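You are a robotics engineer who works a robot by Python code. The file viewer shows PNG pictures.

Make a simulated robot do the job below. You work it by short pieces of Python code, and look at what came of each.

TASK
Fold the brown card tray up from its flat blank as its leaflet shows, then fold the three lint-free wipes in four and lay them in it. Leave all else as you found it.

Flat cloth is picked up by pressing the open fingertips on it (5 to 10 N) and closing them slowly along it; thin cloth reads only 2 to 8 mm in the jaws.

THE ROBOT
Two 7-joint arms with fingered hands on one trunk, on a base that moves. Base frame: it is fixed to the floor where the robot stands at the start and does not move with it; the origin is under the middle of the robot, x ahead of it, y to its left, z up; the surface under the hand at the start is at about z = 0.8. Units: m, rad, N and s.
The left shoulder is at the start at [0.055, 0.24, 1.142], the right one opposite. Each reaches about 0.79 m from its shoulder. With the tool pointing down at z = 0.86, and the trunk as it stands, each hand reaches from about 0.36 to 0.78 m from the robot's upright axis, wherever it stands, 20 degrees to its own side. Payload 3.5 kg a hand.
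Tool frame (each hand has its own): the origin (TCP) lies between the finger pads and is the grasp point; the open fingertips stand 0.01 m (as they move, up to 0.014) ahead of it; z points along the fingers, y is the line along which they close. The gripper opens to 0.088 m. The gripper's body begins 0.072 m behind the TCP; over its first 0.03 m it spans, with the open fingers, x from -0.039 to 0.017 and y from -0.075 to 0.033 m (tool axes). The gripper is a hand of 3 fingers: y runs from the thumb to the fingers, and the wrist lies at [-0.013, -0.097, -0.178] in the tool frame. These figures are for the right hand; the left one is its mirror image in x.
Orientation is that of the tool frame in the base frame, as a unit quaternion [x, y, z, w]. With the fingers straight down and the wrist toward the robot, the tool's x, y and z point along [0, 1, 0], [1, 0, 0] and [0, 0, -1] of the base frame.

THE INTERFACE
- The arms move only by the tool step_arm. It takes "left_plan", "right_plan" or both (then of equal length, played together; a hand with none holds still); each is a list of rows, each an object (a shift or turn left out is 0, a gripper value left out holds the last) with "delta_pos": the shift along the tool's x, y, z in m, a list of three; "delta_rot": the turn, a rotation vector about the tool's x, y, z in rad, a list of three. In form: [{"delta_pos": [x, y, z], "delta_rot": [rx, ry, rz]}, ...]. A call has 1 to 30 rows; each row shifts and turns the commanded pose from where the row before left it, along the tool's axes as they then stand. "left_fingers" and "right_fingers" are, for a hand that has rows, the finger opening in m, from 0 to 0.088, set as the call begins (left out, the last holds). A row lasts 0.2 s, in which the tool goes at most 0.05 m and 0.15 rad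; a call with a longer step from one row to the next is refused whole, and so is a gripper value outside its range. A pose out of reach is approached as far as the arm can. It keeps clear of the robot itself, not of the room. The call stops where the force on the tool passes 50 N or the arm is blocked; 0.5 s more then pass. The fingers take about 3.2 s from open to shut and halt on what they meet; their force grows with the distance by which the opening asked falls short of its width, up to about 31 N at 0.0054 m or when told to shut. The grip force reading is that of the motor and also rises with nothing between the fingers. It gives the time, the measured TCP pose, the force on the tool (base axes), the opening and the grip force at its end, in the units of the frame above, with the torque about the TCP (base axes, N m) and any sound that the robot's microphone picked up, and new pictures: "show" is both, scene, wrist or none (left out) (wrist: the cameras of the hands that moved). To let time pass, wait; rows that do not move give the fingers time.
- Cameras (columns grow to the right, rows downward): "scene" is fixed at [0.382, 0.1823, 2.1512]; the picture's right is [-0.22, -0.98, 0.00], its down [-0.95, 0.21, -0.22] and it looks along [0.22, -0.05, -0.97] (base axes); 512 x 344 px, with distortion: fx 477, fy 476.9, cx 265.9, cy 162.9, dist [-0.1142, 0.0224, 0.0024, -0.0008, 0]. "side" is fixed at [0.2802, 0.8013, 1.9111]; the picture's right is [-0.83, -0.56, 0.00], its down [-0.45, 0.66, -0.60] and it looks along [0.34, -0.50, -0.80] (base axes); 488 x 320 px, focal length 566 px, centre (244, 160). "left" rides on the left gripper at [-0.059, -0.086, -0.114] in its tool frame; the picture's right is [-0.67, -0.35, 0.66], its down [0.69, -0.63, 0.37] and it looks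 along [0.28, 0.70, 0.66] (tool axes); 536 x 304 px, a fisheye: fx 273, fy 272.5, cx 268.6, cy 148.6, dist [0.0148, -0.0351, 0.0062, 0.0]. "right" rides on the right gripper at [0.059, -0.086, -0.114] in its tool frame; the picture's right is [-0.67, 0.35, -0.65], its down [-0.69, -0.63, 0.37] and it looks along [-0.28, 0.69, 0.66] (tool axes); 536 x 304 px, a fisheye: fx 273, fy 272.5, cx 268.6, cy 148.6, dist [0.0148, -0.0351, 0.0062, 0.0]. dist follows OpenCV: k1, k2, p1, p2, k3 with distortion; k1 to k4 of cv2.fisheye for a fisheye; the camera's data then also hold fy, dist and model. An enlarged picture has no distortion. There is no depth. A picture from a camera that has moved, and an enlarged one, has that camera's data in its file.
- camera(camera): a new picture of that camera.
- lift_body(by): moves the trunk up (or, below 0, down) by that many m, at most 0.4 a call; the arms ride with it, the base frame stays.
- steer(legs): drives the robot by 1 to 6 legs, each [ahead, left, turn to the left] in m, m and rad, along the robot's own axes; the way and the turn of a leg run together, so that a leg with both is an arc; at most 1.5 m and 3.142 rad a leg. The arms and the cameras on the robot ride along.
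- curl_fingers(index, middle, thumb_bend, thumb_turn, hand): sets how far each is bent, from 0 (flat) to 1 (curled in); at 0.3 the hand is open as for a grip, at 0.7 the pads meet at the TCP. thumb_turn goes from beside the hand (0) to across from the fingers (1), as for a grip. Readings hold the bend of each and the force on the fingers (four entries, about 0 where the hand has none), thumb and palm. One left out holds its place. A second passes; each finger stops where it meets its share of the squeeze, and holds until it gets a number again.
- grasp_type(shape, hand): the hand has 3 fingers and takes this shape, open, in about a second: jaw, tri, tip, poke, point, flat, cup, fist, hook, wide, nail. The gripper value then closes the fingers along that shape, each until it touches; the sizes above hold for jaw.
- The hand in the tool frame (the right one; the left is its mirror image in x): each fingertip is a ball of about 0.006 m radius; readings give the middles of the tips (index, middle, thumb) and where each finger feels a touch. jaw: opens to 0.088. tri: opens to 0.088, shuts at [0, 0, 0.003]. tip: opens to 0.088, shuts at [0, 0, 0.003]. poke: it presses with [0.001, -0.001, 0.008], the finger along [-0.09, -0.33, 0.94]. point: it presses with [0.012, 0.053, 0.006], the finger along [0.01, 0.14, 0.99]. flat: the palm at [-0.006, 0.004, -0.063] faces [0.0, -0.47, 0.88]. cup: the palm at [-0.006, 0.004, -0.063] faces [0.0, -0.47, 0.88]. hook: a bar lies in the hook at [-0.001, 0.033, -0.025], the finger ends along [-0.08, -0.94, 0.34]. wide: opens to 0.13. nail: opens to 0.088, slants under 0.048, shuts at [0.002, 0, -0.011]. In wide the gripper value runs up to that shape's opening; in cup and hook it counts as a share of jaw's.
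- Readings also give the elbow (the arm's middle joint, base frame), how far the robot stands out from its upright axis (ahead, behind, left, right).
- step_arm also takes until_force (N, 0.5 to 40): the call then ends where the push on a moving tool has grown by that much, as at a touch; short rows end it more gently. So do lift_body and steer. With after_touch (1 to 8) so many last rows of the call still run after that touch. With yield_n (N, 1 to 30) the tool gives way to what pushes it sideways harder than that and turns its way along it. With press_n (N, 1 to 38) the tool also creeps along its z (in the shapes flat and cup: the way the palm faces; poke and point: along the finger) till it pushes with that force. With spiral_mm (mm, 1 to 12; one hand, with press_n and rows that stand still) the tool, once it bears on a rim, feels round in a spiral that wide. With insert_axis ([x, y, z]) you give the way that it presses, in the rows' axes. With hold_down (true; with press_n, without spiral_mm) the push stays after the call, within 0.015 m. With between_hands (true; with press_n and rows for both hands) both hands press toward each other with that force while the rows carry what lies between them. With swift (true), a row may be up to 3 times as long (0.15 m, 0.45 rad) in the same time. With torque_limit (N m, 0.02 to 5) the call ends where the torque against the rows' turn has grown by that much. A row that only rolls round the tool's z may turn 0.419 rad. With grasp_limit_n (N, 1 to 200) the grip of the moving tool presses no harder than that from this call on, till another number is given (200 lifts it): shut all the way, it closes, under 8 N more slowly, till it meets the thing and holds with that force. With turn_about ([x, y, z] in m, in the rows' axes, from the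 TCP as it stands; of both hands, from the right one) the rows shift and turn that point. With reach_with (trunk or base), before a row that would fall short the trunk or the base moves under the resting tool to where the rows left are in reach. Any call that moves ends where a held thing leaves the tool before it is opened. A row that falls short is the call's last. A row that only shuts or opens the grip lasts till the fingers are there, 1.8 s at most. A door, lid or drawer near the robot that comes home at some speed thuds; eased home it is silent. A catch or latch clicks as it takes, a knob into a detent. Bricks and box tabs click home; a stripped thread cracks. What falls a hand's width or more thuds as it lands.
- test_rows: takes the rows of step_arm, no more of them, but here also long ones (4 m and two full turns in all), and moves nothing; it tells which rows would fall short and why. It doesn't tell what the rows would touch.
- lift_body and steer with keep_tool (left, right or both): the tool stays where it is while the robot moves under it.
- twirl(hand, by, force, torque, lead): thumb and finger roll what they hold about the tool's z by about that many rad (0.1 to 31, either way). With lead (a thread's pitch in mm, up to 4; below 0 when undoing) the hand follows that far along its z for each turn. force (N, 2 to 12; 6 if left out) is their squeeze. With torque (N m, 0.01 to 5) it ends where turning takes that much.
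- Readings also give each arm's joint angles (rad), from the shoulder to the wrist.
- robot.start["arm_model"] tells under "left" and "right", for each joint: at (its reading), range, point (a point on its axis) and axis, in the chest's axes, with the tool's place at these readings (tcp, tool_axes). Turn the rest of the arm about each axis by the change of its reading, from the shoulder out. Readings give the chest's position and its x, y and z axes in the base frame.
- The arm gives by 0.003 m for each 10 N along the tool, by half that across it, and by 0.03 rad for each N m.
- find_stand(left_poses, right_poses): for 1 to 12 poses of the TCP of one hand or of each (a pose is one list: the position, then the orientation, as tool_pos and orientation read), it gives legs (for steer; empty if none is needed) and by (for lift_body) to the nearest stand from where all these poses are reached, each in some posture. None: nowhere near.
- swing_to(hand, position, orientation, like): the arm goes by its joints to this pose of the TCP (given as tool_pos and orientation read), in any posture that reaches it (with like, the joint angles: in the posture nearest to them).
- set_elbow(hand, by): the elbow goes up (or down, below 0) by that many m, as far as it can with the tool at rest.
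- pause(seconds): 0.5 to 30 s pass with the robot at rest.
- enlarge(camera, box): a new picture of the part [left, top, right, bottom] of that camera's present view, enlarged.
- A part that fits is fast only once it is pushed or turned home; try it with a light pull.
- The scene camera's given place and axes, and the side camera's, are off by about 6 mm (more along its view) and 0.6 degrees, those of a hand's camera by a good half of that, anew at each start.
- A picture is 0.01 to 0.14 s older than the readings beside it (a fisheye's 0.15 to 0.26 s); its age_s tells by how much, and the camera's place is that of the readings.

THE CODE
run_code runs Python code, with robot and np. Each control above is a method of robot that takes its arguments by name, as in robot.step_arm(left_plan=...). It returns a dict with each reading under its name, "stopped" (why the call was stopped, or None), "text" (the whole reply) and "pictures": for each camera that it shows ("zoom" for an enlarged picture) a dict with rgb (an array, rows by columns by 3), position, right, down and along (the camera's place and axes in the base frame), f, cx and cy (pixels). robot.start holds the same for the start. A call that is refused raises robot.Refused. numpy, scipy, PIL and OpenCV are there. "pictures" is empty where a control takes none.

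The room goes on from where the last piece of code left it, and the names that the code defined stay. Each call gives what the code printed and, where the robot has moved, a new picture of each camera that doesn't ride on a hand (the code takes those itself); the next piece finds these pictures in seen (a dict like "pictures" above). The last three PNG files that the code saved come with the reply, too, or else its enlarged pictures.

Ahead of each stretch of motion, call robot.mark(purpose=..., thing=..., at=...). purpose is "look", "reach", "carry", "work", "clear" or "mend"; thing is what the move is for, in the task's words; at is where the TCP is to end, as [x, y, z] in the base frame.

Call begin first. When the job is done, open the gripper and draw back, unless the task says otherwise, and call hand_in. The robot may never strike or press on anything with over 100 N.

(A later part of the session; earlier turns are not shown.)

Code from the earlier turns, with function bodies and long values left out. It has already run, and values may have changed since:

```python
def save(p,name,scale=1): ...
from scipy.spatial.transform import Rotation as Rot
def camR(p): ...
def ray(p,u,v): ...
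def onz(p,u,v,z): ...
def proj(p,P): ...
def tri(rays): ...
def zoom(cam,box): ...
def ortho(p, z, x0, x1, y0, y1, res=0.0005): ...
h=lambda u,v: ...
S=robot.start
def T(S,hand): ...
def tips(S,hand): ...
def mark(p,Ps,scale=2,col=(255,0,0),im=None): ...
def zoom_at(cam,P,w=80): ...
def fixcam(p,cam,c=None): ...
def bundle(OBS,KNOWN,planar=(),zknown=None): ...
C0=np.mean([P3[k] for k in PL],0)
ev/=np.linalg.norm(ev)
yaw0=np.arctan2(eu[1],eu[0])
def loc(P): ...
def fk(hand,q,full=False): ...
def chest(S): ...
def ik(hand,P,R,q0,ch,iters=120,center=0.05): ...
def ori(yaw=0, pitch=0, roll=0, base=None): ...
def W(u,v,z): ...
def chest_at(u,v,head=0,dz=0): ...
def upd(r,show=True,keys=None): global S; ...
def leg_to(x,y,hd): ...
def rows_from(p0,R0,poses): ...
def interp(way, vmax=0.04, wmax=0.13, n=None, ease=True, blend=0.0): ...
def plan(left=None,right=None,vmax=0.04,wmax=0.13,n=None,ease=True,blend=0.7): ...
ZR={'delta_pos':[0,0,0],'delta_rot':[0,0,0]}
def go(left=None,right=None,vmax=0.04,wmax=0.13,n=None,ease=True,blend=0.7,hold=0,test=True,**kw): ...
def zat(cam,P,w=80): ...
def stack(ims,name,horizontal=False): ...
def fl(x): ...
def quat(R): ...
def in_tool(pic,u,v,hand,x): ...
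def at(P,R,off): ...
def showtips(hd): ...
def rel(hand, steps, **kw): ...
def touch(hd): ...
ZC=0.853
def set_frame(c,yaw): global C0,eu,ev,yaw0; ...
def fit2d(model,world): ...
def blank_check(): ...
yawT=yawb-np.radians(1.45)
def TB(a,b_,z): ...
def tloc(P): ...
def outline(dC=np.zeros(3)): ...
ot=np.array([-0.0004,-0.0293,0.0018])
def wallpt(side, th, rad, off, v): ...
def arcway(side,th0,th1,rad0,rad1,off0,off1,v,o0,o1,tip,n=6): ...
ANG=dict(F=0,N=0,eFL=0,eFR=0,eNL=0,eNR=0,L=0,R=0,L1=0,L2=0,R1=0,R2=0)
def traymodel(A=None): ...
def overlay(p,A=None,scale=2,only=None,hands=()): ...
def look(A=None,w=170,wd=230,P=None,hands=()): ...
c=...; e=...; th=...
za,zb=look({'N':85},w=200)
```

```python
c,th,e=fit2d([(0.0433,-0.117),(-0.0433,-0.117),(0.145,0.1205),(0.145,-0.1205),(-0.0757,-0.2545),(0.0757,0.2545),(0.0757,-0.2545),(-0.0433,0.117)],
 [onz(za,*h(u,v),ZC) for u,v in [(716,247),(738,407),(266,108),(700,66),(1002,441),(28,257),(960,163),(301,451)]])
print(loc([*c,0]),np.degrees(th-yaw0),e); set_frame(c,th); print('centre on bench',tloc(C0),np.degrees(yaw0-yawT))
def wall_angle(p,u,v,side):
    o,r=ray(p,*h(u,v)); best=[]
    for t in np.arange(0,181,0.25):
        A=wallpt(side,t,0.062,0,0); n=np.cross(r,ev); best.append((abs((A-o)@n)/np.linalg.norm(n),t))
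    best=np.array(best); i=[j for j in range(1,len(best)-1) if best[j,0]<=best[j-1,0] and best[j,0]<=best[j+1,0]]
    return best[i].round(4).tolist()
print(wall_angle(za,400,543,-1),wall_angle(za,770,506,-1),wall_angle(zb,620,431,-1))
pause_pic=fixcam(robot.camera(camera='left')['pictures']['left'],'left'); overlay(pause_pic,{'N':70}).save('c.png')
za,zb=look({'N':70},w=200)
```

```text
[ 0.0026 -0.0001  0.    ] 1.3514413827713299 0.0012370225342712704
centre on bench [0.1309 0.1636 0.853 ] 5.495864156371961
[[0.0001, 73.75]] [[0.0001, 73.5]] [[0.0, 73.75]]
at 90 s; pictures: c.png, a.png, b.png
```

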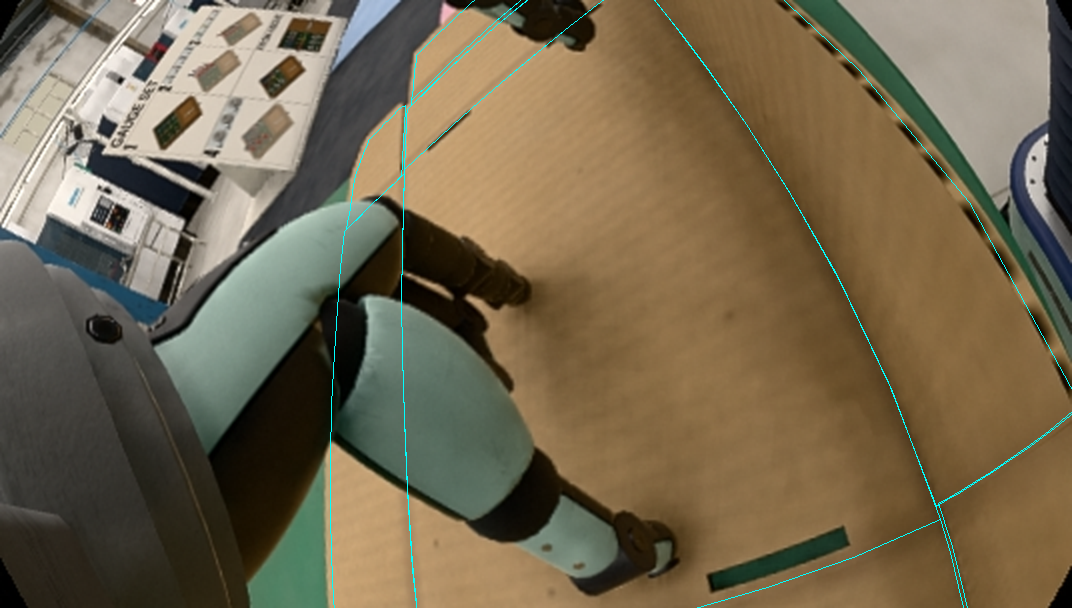

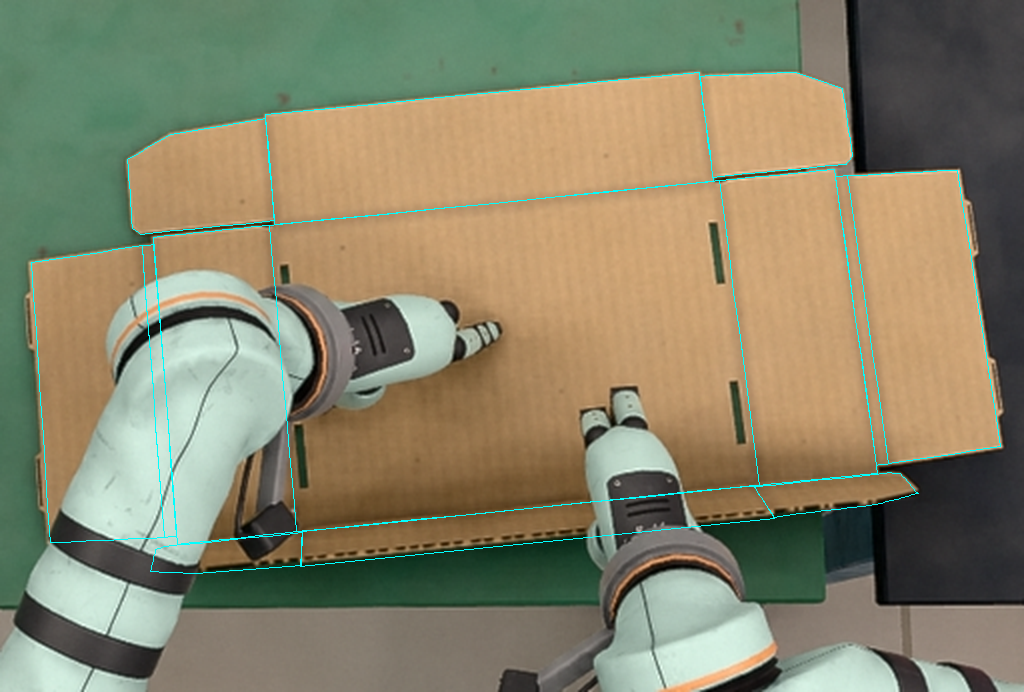

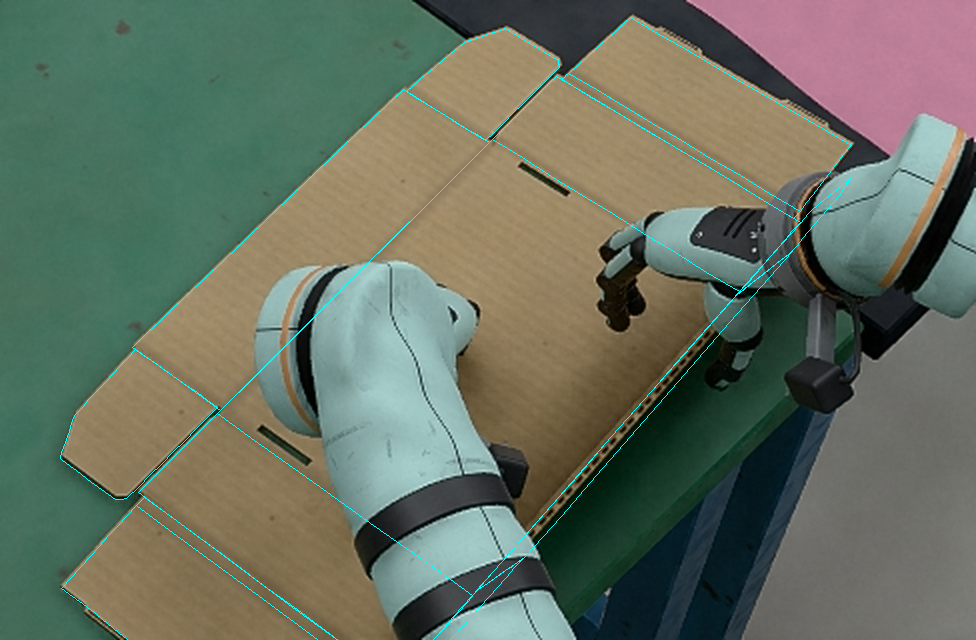

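```python
ANG['N']=73.7
Pp=wallpt(-1,73.7,0.042,0,-0.05)
robot.mark(purpose='reach',thing='near long wall, as a handle',at=fl(Pp))
r=go(right=[(Pp,ori(0,16))],n=4,hold=5,right_fingers=0.0,grasp_limit_n=14); showtips('right'); print(S['right_finger_force'])
yawG=yawT+np.radians(8); Cg=TB(0.088,0.064,ZC); dR=Rot.from_euler('z',yawG-yaw0).as_matrix()
def moved(P,R): return (Cg+dR@(P-C0),dR@R)
pr,Rr=T(S,'right'); pl_,Rl=T(S,'left')
robot.mark(purpose='carry',thing='card tray blank, to overhang the bench corner',at=fl(moved(pr,Rr)[0]))
r=go(left=[(pl_+[0,0,0.02],Rl)],n=2,left_fingers=0.088)
pr,Rr=T(S,'right')
r=go(left=[moved(W(0,0.052,0.872),ori(-90,0))],right=[moved(pr,Rr)],vmax=0.016)
set_frame(Cg,yawG); showtips('left'); showtips('right')
za,zb=look(w=220,wd=260)
```

```text
t=92.1 stopped=None
  left loc [-0.0033  0.0605  0.8586] F [3.0, -0.3, 19.5] gap 0.0788 ff [5.7, 0.0, 0.0, 0.0, 13.0, 0.0] q [ 1.03  0.6  -0.55  1.17  1.81 -1.53 -0.36]
  right loc [-0.0953 -0.05    0.8907] F [1.2, -1.5, 0.0] gap 0.0 ff [6.9, 5.3, 0.0, 0.1, 12.9, 0.0] q [ 1.03  0.31 -1.01  1.83  0.71 -2.03  1.94]
  > right joints allow a turn about the tool's z of: [0.873, -5.411]
right tips [[-0.0896, -0.046, 0.8889], [-0.0902, -0.0597, 0.8891], [-0.0993, -0.0497, 0.8873]] [6.9, 5.3, 0.0, 0.1, 12.9, 0.0]
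14.0
t=93.3 stopped=None
  left loc [-0.0046  0.0616  0.8702] F [-0.4, 1.3, 0.5] gap 0.082 ff [0.1, 0.0, 0.0, 0.1, 0.1, 0.0] q [ 1.04  0.62 -0.55  1.21  1.82 -1.55 -0.33]
  right loc [-0.0942 -0.0494  0.8915] F [-0.1, -1.1, -0.9] gap 0.0 ff [7.7, 5.7, 0.0, 0.0, 13.5, 0.0] q [ 1.03  0.31 -1.    1.83  0.71 -2.03  1.94]
  > left joints allow a turn about the tool's z of: [0.698, -2.618]
t=96.4 stopped=None
  left loc [-0.0553 -0.044   0.8722] F [-0.5, 0.4, 0.7] gap 0.082 ff [0.0, 0.0, 0.1, 0.0, 0.0, 0.0] q [ 1.07  0.48 -0.64  1.31  1.83 -1.57 -0.32]
  right loc [-0.145  -0.1492  0.8916] F [1.0, -0.3, -1.1] gap 0.0 ff [7.6, 5.7, 0.0, 0.0, 13.3, 0.0] q [ 0.84  0.63 -0.96  2.24  0.75 -2.04  1.91]
  > left joints allow a turn about the tool's z of: [0.873, -2.618]
  > right joints allow a turn about the tool's z of: [1.047, -5.585]
left tips [[-0.001, 0.0025, 0.8699], [0.0071, 0.0542, 0.9109], [-0.0007, 0.1011, 0.872]] [0.0, 0.0, 0.1, 0.0, 0.0, 0.0]
right tips [[-0.0883, -0.0447, 0.8897], [-0.0887, -0.0579, 0.8903], [-0.099, -0.0501, 0.8869]] [7.6, 5.7, 0.0, 0.0, 13.3, 0.0]
at 97 s; pictures: scene, side, a.png, b.png
```

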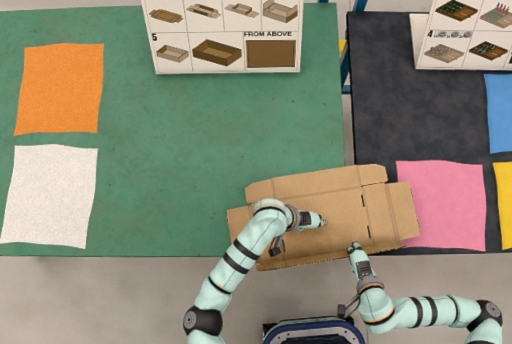

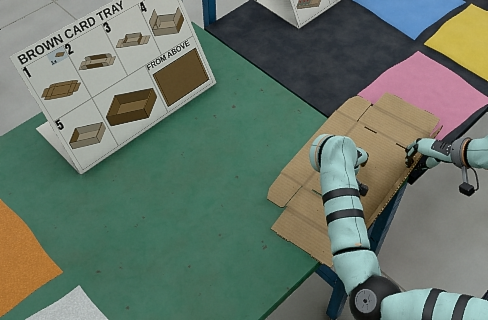

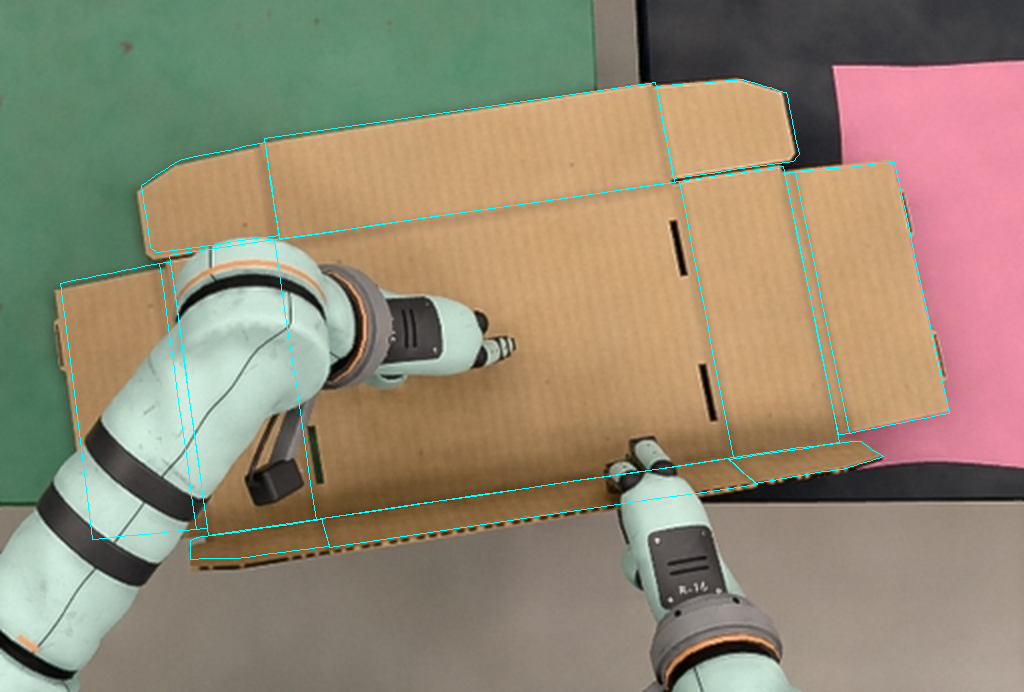

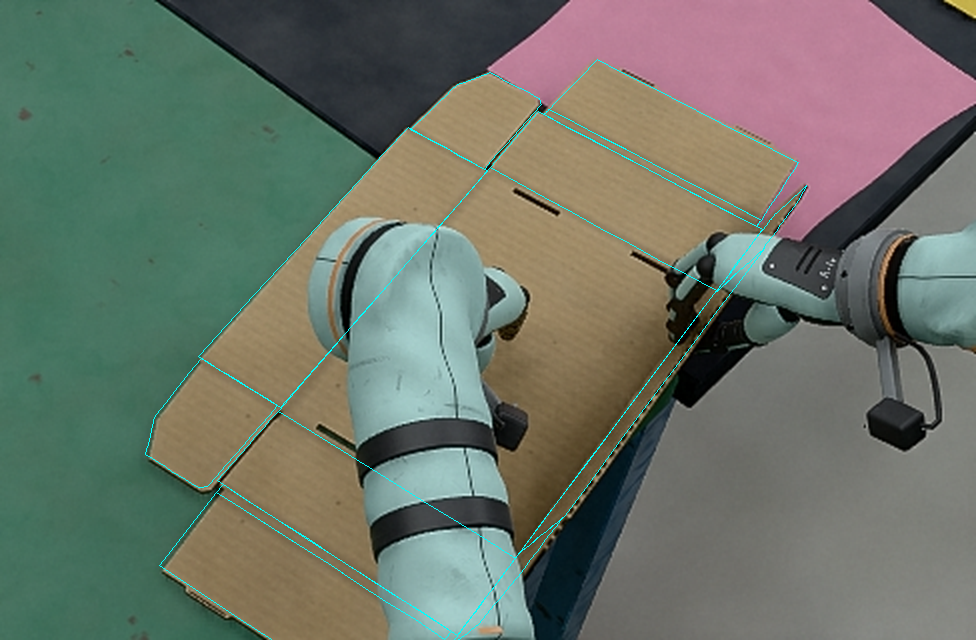

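```python
c,th,e=fit2d([(0.0433,-0.117),(-0.0433,-0.117),(0.145,0.1205),(0.145,-0.1205),(-0.0757,-0.2545),(0.0757,0.2545),(0.0757,-0.2545),(-0.0433,0.117)],
 [onz(za,*h(u,v),ZC) for u,v in [(679,248),(709,392),(262,141),(652,83),(949,412),(55,290),(894,161),(317,455)]])
print(loc([*c,0]),np.degrees(th-yaw0),e); set_frame(c,th)
robot.mark(purpose='work',thing='hold down the floor of the card tray',at=fl(W(0,0.05,0.859)))
p,R=T(S,'left'); d=R.T@(W(0.001,0.05,0.863)-p)
r=upd(robot.step_arm(left_plan=[{'delta_pos':fl(d*0.6)},{'delta_pos':fl(d*0.4)}]+[ZR]*4,press_n=20,hold_down=True)); showtips('left')
robot.mark(purpose='work',thing='overbend the near long wall',at=fl(W(-0.01,-0.05,0.87)))
ot=np.array([-0.0004,-0.0293,0.0018])
r=go(right=[(wallpt(-1,80,0.052,0,-0.05),ori(0,10))],n=3,hold=2,right_fingers=0.045); showtips('right')
r=go(right=arcway(-1,70,171,0.054,0.046,0.0085,0.0085,-0.05,(0,8),(0,8),ot,8),vmax=0.012,blend=0); showtips('right'); showtips('left'); print(touch('right'))
za,zb=look({'N':169},w=220,wd=260)
overlay(fixcam(robot.camera(camera='left')['pictures']['left'],'left'),{'N':169}).save('c.png')
```

```text
[-0.0013  0.0012  0.    ] 0.5060299634832577 0.0012028937782949112
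t=98.3 stopped=None
  left loc [0.0007 0.0486 0.8582] F [-1.5, 0.4, 18.5] gap 0.0826 ff [5.8, 0.0, 0.0, 0.0, 11.8, 0.1] q [ 1.06  0.46 -0.65  1.28  1.8  -1.55 -0.36]
  right loc [-0.0951 -0.0504  0.8909] F [1.2, 0.3, -1.5] gap 0.0 ff [6.9, 5.4, 0.0, 0.0, 13.0, 0.0] q [ 0.84  0.63 -0.96  2.23  0.74 -2.02  1.91]
  > left joints allow a turn about the tool's z of: [0.873, -2.618]
left tips [[-0.0003, -0.0011, 0.8561], [0.0086, 0.0516, 0.8969], [0.0016, 0.1005, 0.8565]] [5.8, 0.0, 0.0, 0.0, 11.8, 0.1]
t=100.5 stopped=None
  left loc [0.0008 0.0493 0.8585] F [-0.7, 1.4, 19.0] gap 0.079 ff [6.1, 0.0, 0.1, 0.0, 12.2, 0.0] q [ 1.06  0.46 -0.65  1.28  1.8  -1.56 -0.35]
  right loc [-0.0915 -0.0499  0.9036] F [-0.4, 0.5, -1.6] gap 0.0445 ff [0.0, 0.1, 0.1, 0.1, 0.1, 0.0] q [ 0.88  0.61 -0.87  2.2   0.96 -2.11  1.88]
  > right joints allow a turn about the tool's z of: [0.873, -5.585]
right tips [[-0.0638, -0.0448, 0.9061], [-0.0618, -0.0587, 0.9069], [-0.1211, -0.0499, 0.8966]] [0.0, 0.1, 0.1, 0.1, 0.1, 0.0]
t=103.2 stopped=None
  left loc [-0.0014  0.0508  0.8586] F [3.3, 1.1, 20.3] gap 0.0742 ff [5.8, 0.0, 0.0, 0.0, 14.2, 0.1] q [ 1.06  0.45 -0.65  1.25  1.8  -1.56 -0.36]
  right loc [-0.014  -0.0468  0.8878] F [-11.0, -0.2, 36.2] gap 0.0484 ff [0.0, 0.0, 0.0, 0.1, 34.7, 0.1] q [ 1.    0.57 -0.86  1.83  0.93 -1.78  1.64]
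  > right joints allow a turn about the tool's z of: [1.396, -5.061]
right tips [[0.0137, -0.0417, 0.8886], [0.0158, -0.0556, 0.8892], [-0.0477, -0.0487, 0.8817]] [0.0, 0.0, 0.0, 0.1, 34.7, 0.1]
left tips [[-0.0021, 0.0005, 0.8563], [0.0065, 0.0535, 0.8974], [0.002, 0.1002, 0.8591]] [5.8, 0.0, 0.0, 0.0, 14.2, 0.1]
[None, None, [-0.0491, -0.0511, 0.8756]]
at 104 s; pictures: scene, side, a.png, b.png, c.png
```

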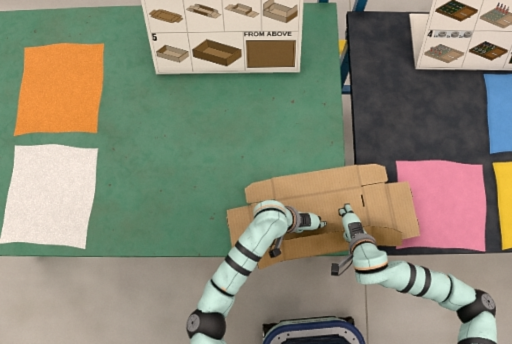

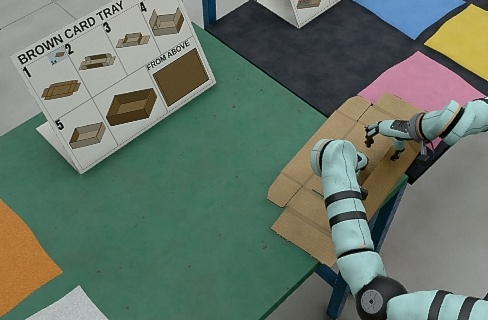

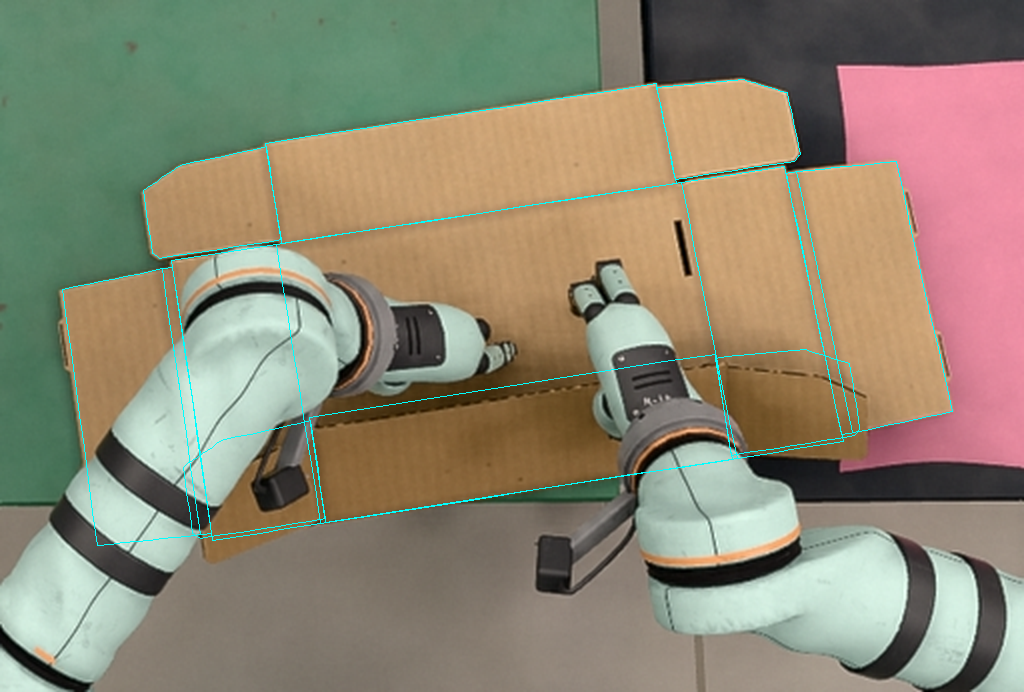

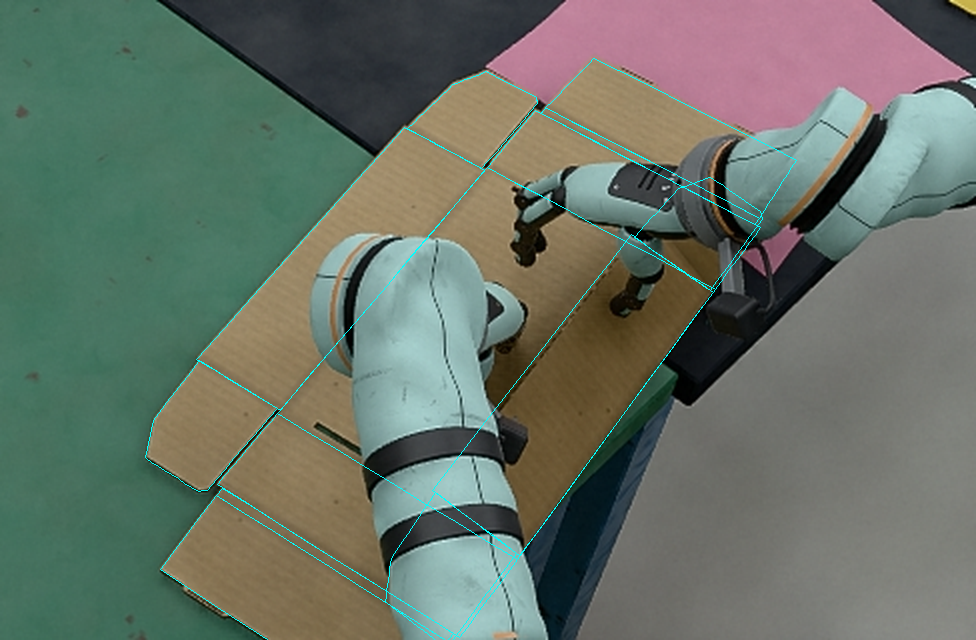

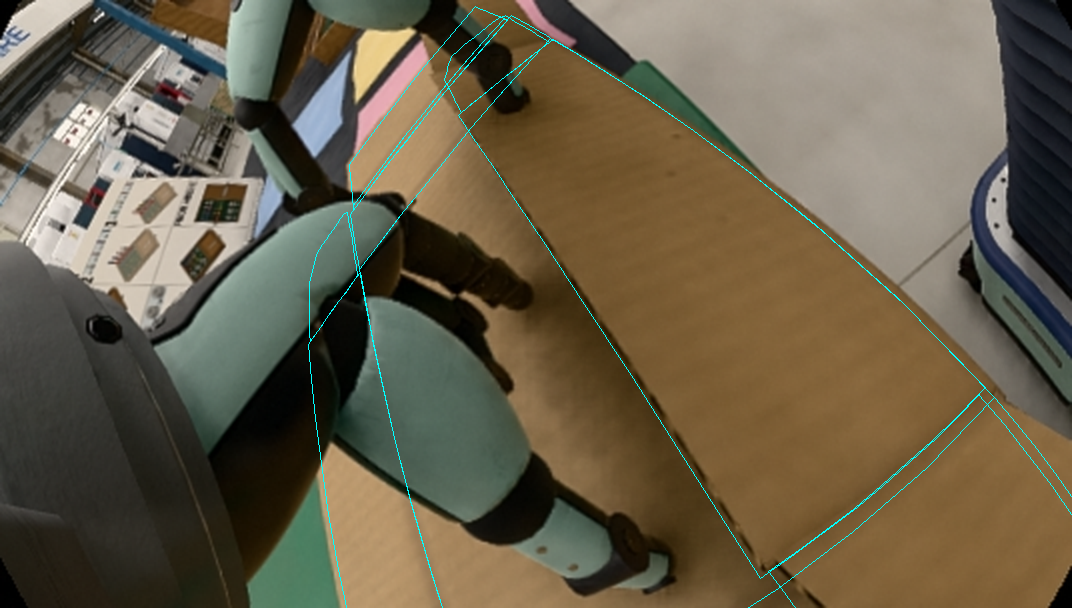

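```python
print(wall_angle(za,450,405,-1),wall_angle(zb,560,330,-1))
e1=zat('scene',W(-0.05,-0.16,0.87),85); save(e1,'c.png',2)
robot.mark(purpose='clear',thing='near long wall',at=fl(W(-0.085,-0.05,0.94)))
r=rel('right',[(-0.004,0,0.012),(-0.012,0,0.016),(-0.02,0,0.012),(-0.022,0,0.004),(-0.02,0,0.004),(-0.006,0,0.02)]); showtips('right')
za,zb=look({'N':78},w=220,wd=260)
```

```text
[[0.0, 151.0]] [[0.0, 155.5], [0.0, 180.25]]
t=107.8 stopped=None
  left loc [0.0005 0.0485 0.8597] F [-0.3, 0.1, 19.1] gap 0.0722 ff [10.7, 0.1, 0.0, 0.0, 8.8, 0.0] q [ 1.06  0.46 -0.65  1.28  1.81 -1.55 -0.35]
  right loc [-0.0954 -0.049   0.9391] F [0.2, 0.2, -1.5] gap 0.0433 ff [0.0, 0.1, 0.0, 0.0, 0.0, 0.0] q [ 0.94  0.59 -0.79  2.23  1.17 -2.27  1.97]
  > right joints allow a turn about the tool's z of: [0.349, -5.585]
right tips [[-0.0676, -0.044, 0.9407], [-0.0656, -0.0579, 0.9413], [-0.1225, -0.049, 0.9328]] [0.0, 0.1, 0.0, 0.0, 0.0, 0.0]
at 108 s; pictures: scene, side, c.png, a.png, b.png
```

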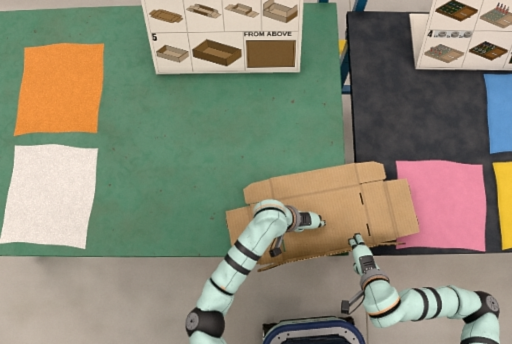

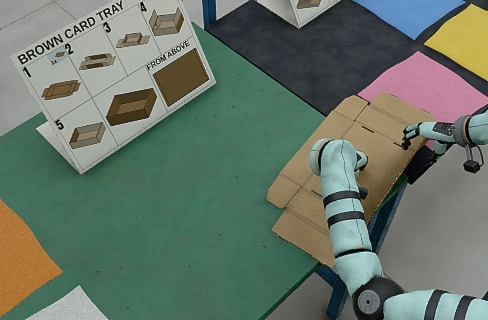

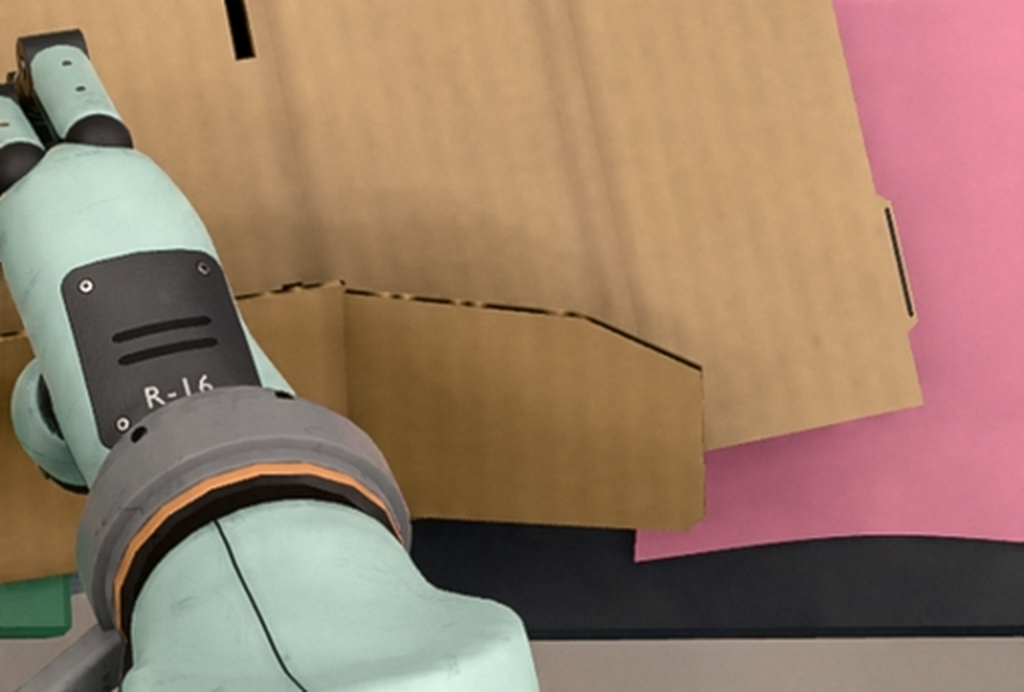

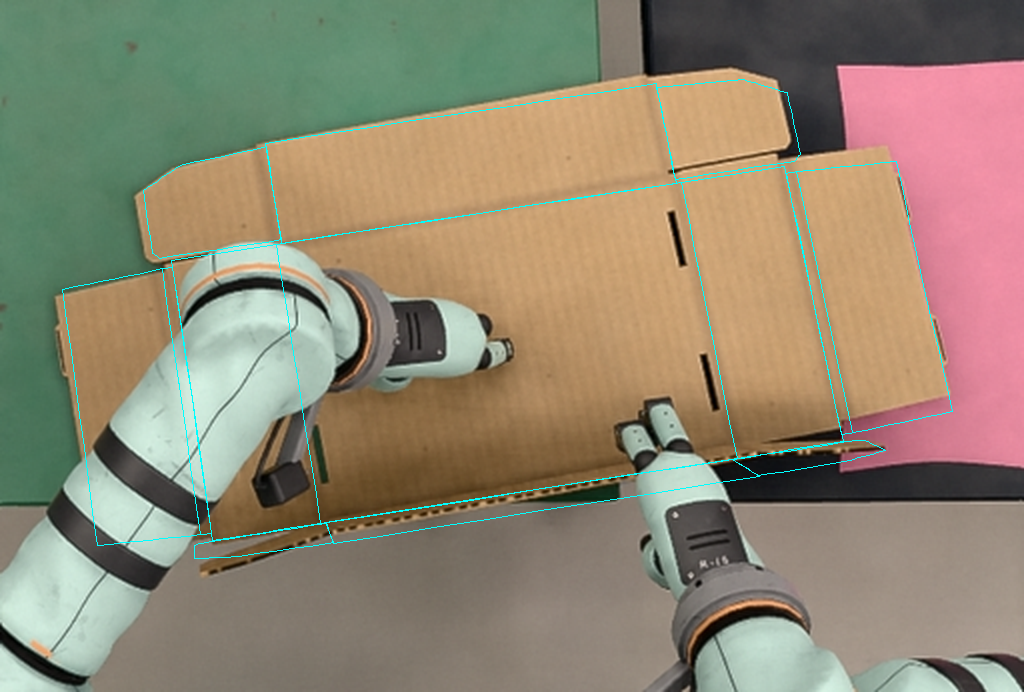

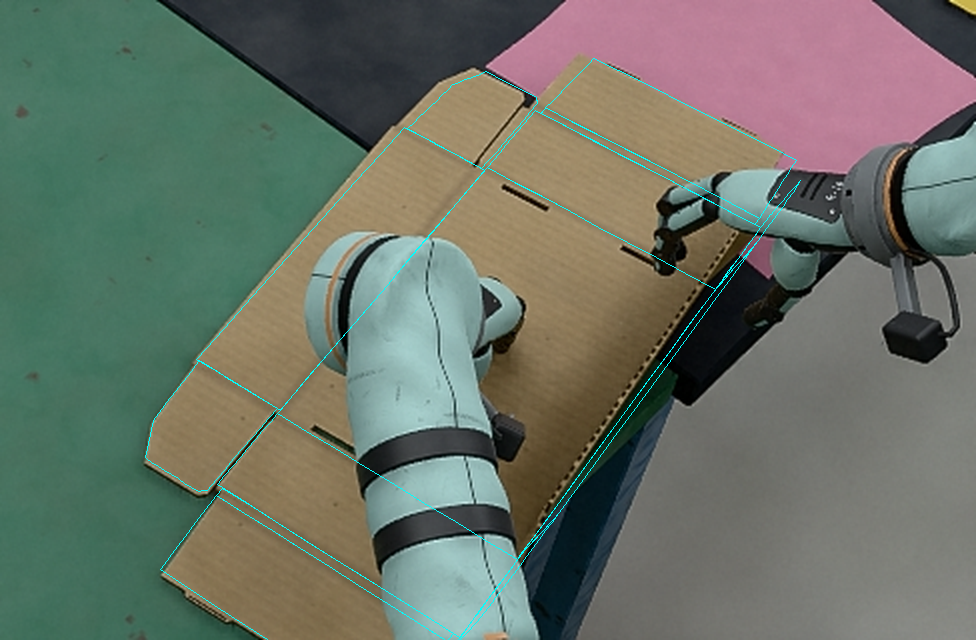

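```python
c,th,e=fit2d([(0.0433,-0.117),(-0.0433,-0.117),(0.145,0.1205),(0.145,-0.1205),(-0.0757,-0.2545),(0.0757,0.2545),(0.0757,-0.2545),(-0.0433,0.117)],
 [onz(za,*h(u,v),ZC) for u,v in [(677,238),(709,382),(257,146),(645,75),(948,395),(55,296),(887,146),(321,455)]])
print(loc([*c,0]),np.degrees(th-yaw0),e); set_frame(c,th); print('centre on bench',tloc(C0),np.degrees(yaw0-yawT))
print(wall_angle(za,400,518,-1),wall_angle(za,600,480,-1),wall_angle(zb,620,404,-1))
ANG.update(N=83,eNL=-11,eNR=-11)
za,zb=look(w=220,wd=260)
overlay(fixcam(robot.camera(camera='right')['pictures']['right'],'right')).save('c.png')
for uu in (0.1,0.14): print('table right edge v at u',uu,[round(v,3) for v in np.arange(-0.13,-0.05,0.001) if abs(tloc(W(uu,v,0))[1])<0.0005])
print('base',loc([*S['robot x, y, heading'][:2],0]), np.degrees(S['robot x, y, heading'][2]-yaw0))
```

```text
[0.003  0.0021 0.    ] 1.5641679858480688 0.0012322905625647695
centre on bench [0.0891 0.0675 0.853 ] 10.070197949331327
[[0.0001, 84.75]] [[0.0, 85.25]] [[0.0, 84.0]]
table right edge v at u 0.1 [np.float64(-0.086)]
table right edge v at u 0.14 [np.float64(-0.093)]
base [-0.552   0.0671  0.    ] -5.917852616217802
at 111 s; pictures: a.png, b.png, c.png
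```

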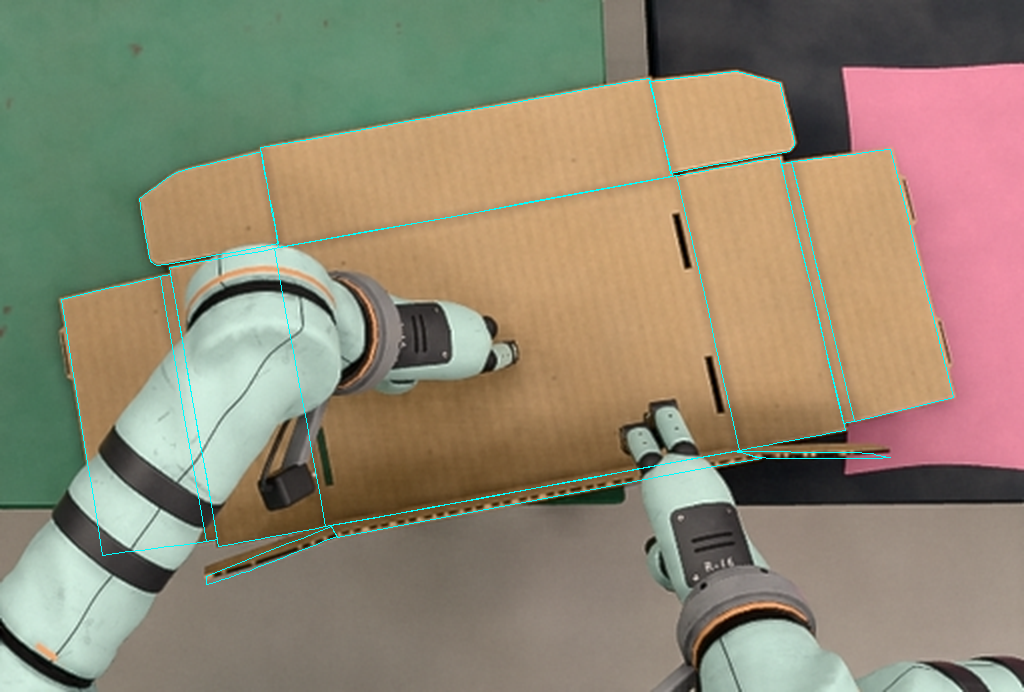

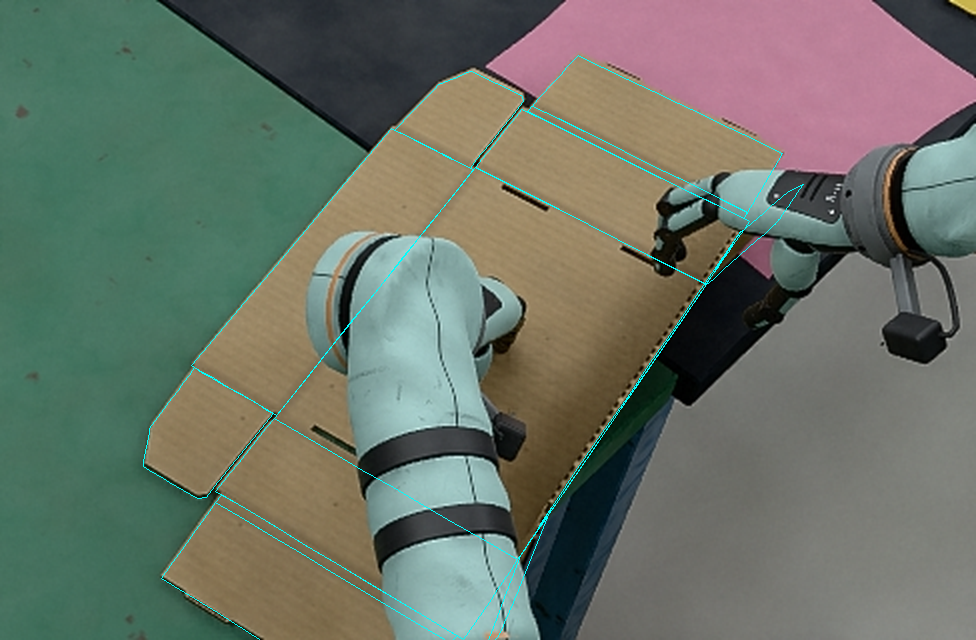

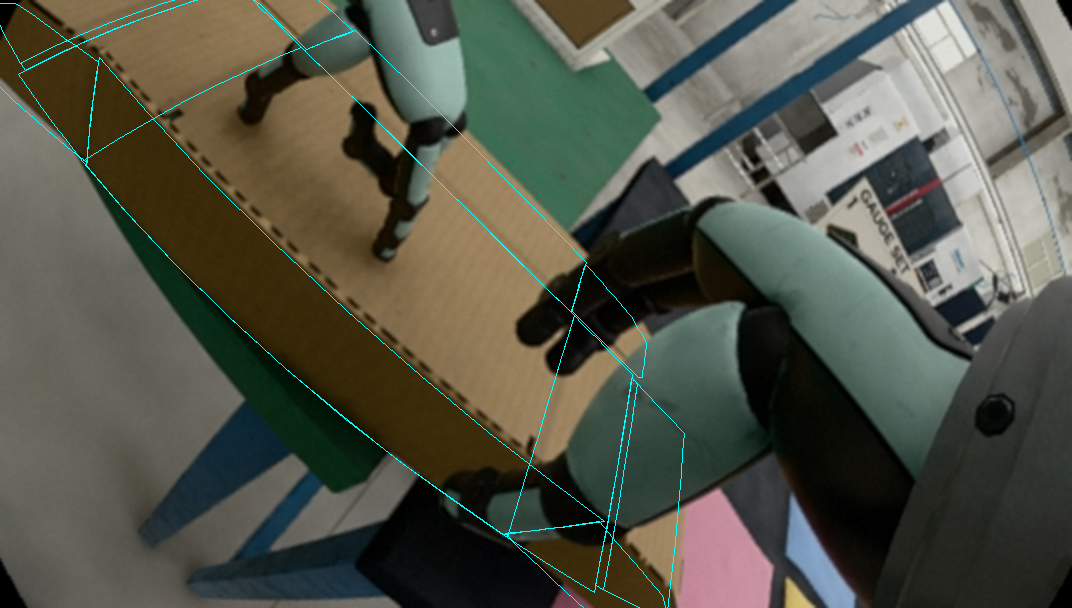

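```python
ANG.update(N=85,eNL=-10,eNR=-10)
ch=chest(S); q=S['right_joint angles']
for n,u,v,z,ya,pi in [('a',0.15,-0.112,0.9,0,12),('b',0.16,-0.112,0.84,0,12),('c',0.14,-0.112,0.84,0,5),('d',0.04,-0.06,0.88,0,0)]:
    q,e,mg,el=ik('right',W(u,v,z),ori(ya,pi),q,ch); print(n,q.round(2),'err %.4f margin %.2f'%(e,mg),tloc(el).round(2))
robot.mark(purpose='reach',thing='far long wall of the card tray',at=fl(W(0.14,-0.112,0.84)))
r=go(right=[(W(-0.03,-0.10,0.945),ori(0,10)),(W(0.145,-0.112,0.895),ori(0,12))],blend=1.5)
r=upd(robot.grasp_type(shape='hook',hand='right')); print(S['right_fingertips'],S['right_bend']); showtips('right')
mark(zat('side',tips(S,'right').mean(0),110),tips(S,'right')).save('a.png')
mark(fixcam(robot.camera(camera='right')['pictures']['right'],'right'),tips(S,'right')).save('b.png')
mark(fixcam(zoom('left',[140,0,280,130]),'left'),tips(S,'right')).save('c.png')
```

```text
a [ 1.23  0.48 -0.83  1.07  0.84 -1.12  1.04] err 0.0000 margin 0.88 [-0.1  -0.23  1.05]
b [ 1.22  0.39 -0.88  0.85  0.74 -0.9   0.97] err 0.0000 margin 0.79 [-0.1  -0.21  1.03]
c [ 1.22  0.41 -0.86  0.89  0.9  -1.07  0.94] err 0.0000 margin 0.81 [-0.1  -0.21  1.03]
d [ 1.14  0.53 -0.87  1.49  1.05 -1.6   1.4 ] err 0.0000 margin 0.93 [-0.11 -0.25  1.02]
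t=113.7 stopped=None
  left loc [-0.0012  0.0459  0.8599] F [-0.6, -1.6, 20.6] gap 0.0714 ff [10.2, 0.1, 0.0, 0.0, 11.1, 0.0] q [ 1.06  0.46 -0.65  1.28  1.81 -1.55 -0.35]
  right loc [ 0.1446 -0.1112  0.8932] F [-0.4, -0.8, -0.9] gap 0.0434 ff [0.0, 0.1, 0.0, 0.0, 0.0, 0.1] q [ 1.2   0.49 -0.8   1.12  0.82 -1.15  1.05]
  > right joints allow a turn about the tool's z of: [1.047, -1.047]
t=115.4 stopped=None
  left loc [-0.0011  0.0456  0.86  ] F [0.3, -2.3, 20.6] gap 0.0716 ff [10.4, 0.0, 0.1, 0.0, 10.9, 0.1] q [ 1.06  0.46 -0.65  1.28  1.81 -1.55 -0.35]
  right loc [ 0.1447 -0.1114  0.8932] F [-0.3, -0.8, -0.8] gap 0.04 ff [0.0, 0.1, 0.0, 0.0, 0.0, 0.0] q [ 1.2   0.49 -0.8   1.12  0.82 -1.15  1.05]
[[0.0072, 0.0298, -0.0135], [-0.0081, 0.0324, -0.008], [0.0415, 0.0405, -0.0352]] [0.56, 0.5, 0.75, 0.15]
right tips [[0.1711, -0.1041, 0.9125], [0.1748, -0.1194, 0.9076], [0.1771, -0.0698, 0.936]] [0.0, 0.1, 0.0, 0.0, 0.0, 0.0]
at 116 s; pictures: scene, side, a.png, b.png, c.png
```

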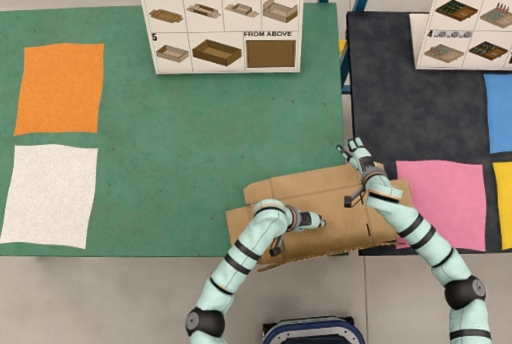

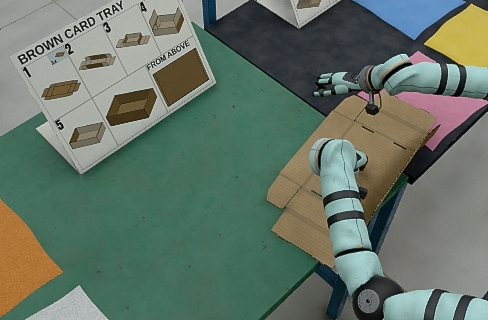

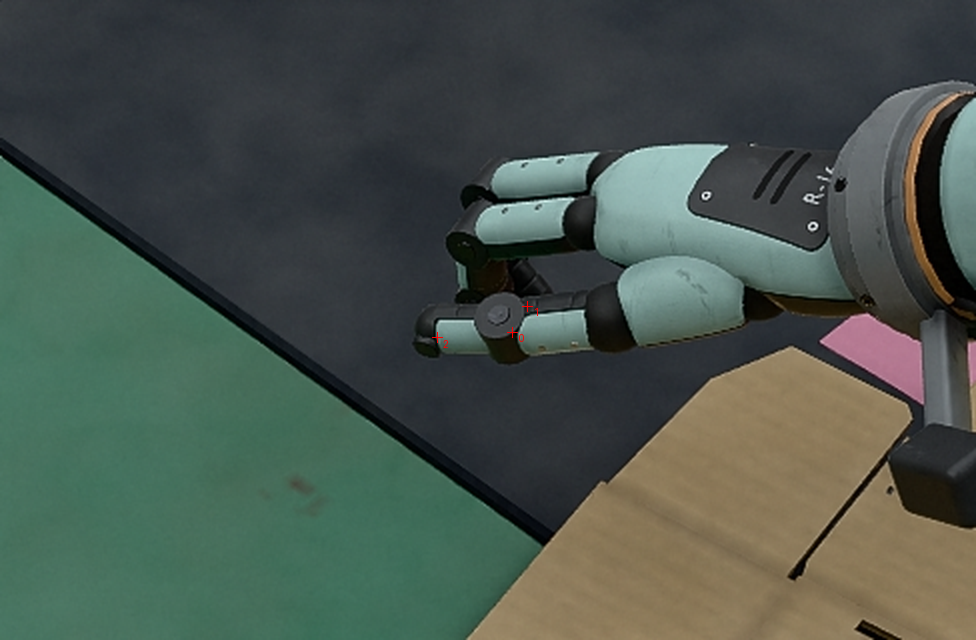

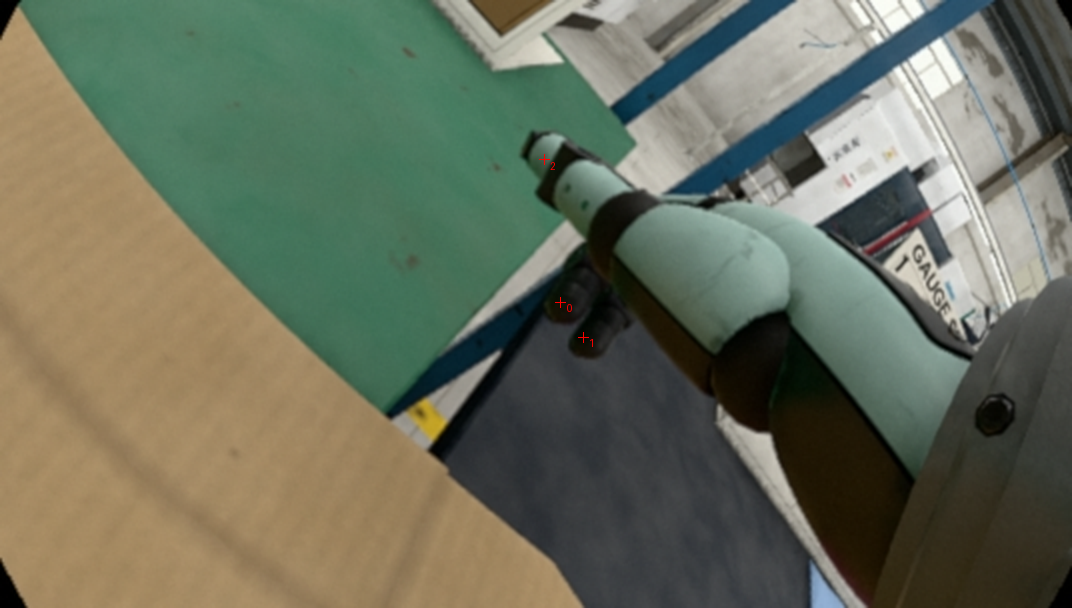

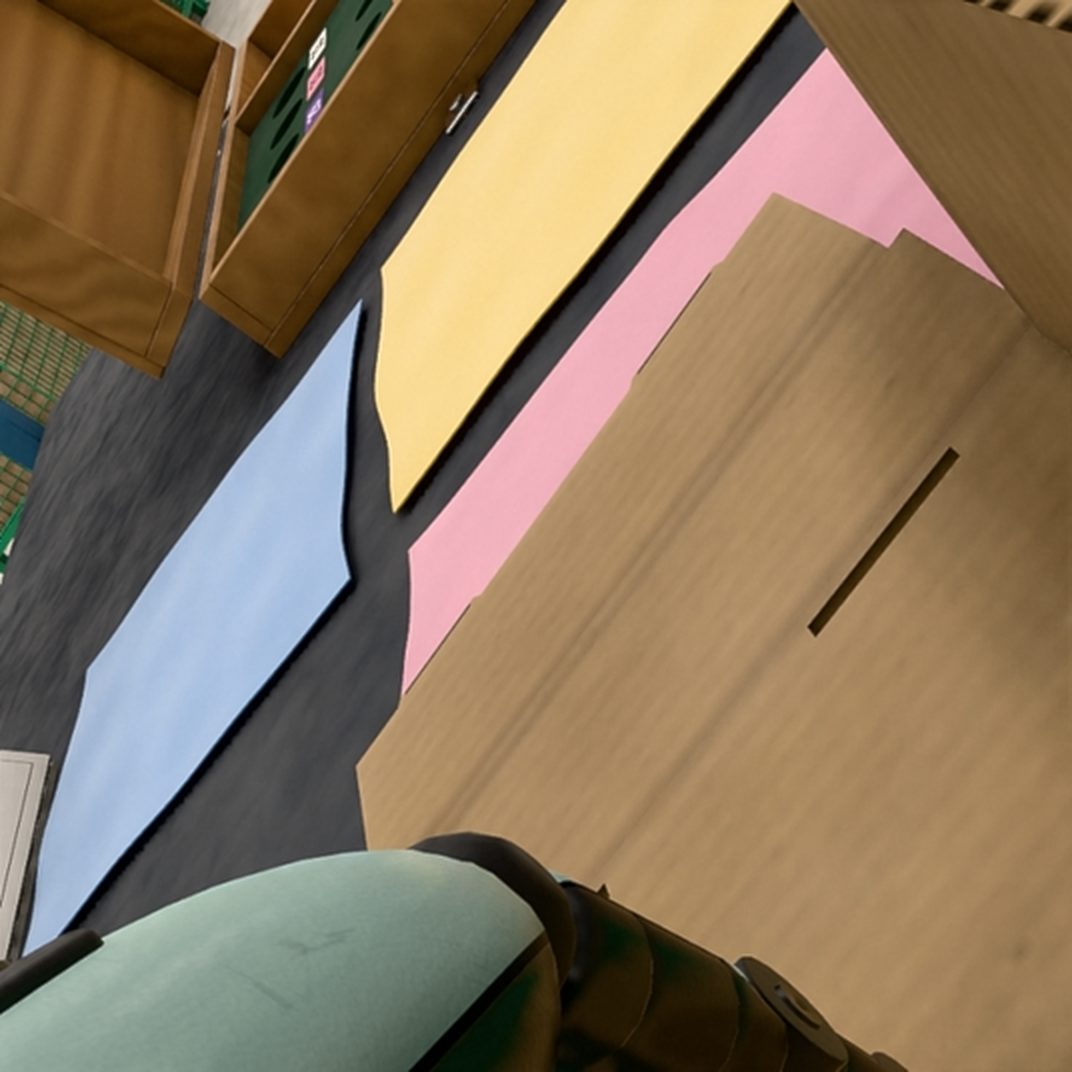

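```python
oh=np.array(S['right_fingertips'][0]); Rk=ori(-8,8,14)
robot.mark(purpose='work',thing='fold up the far long wall',at=fl(W(0.03,-0.07,0.87)))
way=[at(W(0.162,-0.113,0.875),Rk,oh),at(W(0.158,-0.112,0.839),Rk,oh),at(W(0.138,-0.108,0.839),Rk,oh),at(wallpt(1,18,0.054,0.011,-0.108),Rk,oh)]
r=go(right=way,vmax=0.012,blend=0.4); showtips('right'); print(touch('right'))
za,zb=look({'F':15},w=220,wd=260,hands=['right'])
overlay(fixcam(robot.camera(camera='right')['pictures']['right'],'right'),{'F':15}).save('c.png')
```

```text
t=119.3 stopped=None
  left loc [-0.0006  0.0454  0.8601] F [0.6, -1.4, 21.5] gap 0.0721 ff [11.3, 0.0, 0.0, 0.0, 10.9, 0.0] q [ 1.06  0.46 -0.65  1.27  1.82 -1.56 -0.36]
  right loc [ 0.1108 -0.1079  0.8369] F [1.3, -3.2, -6.3] gap 0.04 ff [4.4, 0.0, 0.0, 0.0, 0.1, 0.0] q [ 1.01  0.5  -0.72  1.23  0.79 -1.08  1.2 ]
  > right joints allow a turn about the tool's z of: [1.396, -0.524]
right tips [[0.1364, -0.1079, 0.8548], [0.1384, -0.1216, 0.8473], [0.1501, -0.0802, 0.886]] [4.4, 0.0, 0.0, 0.0, 0.1, 0.0]
[[0.1428, -0.1089, 0.8627], None, None]
at 120 s; pictures: scene, side, a.png, b.png, c.png
```

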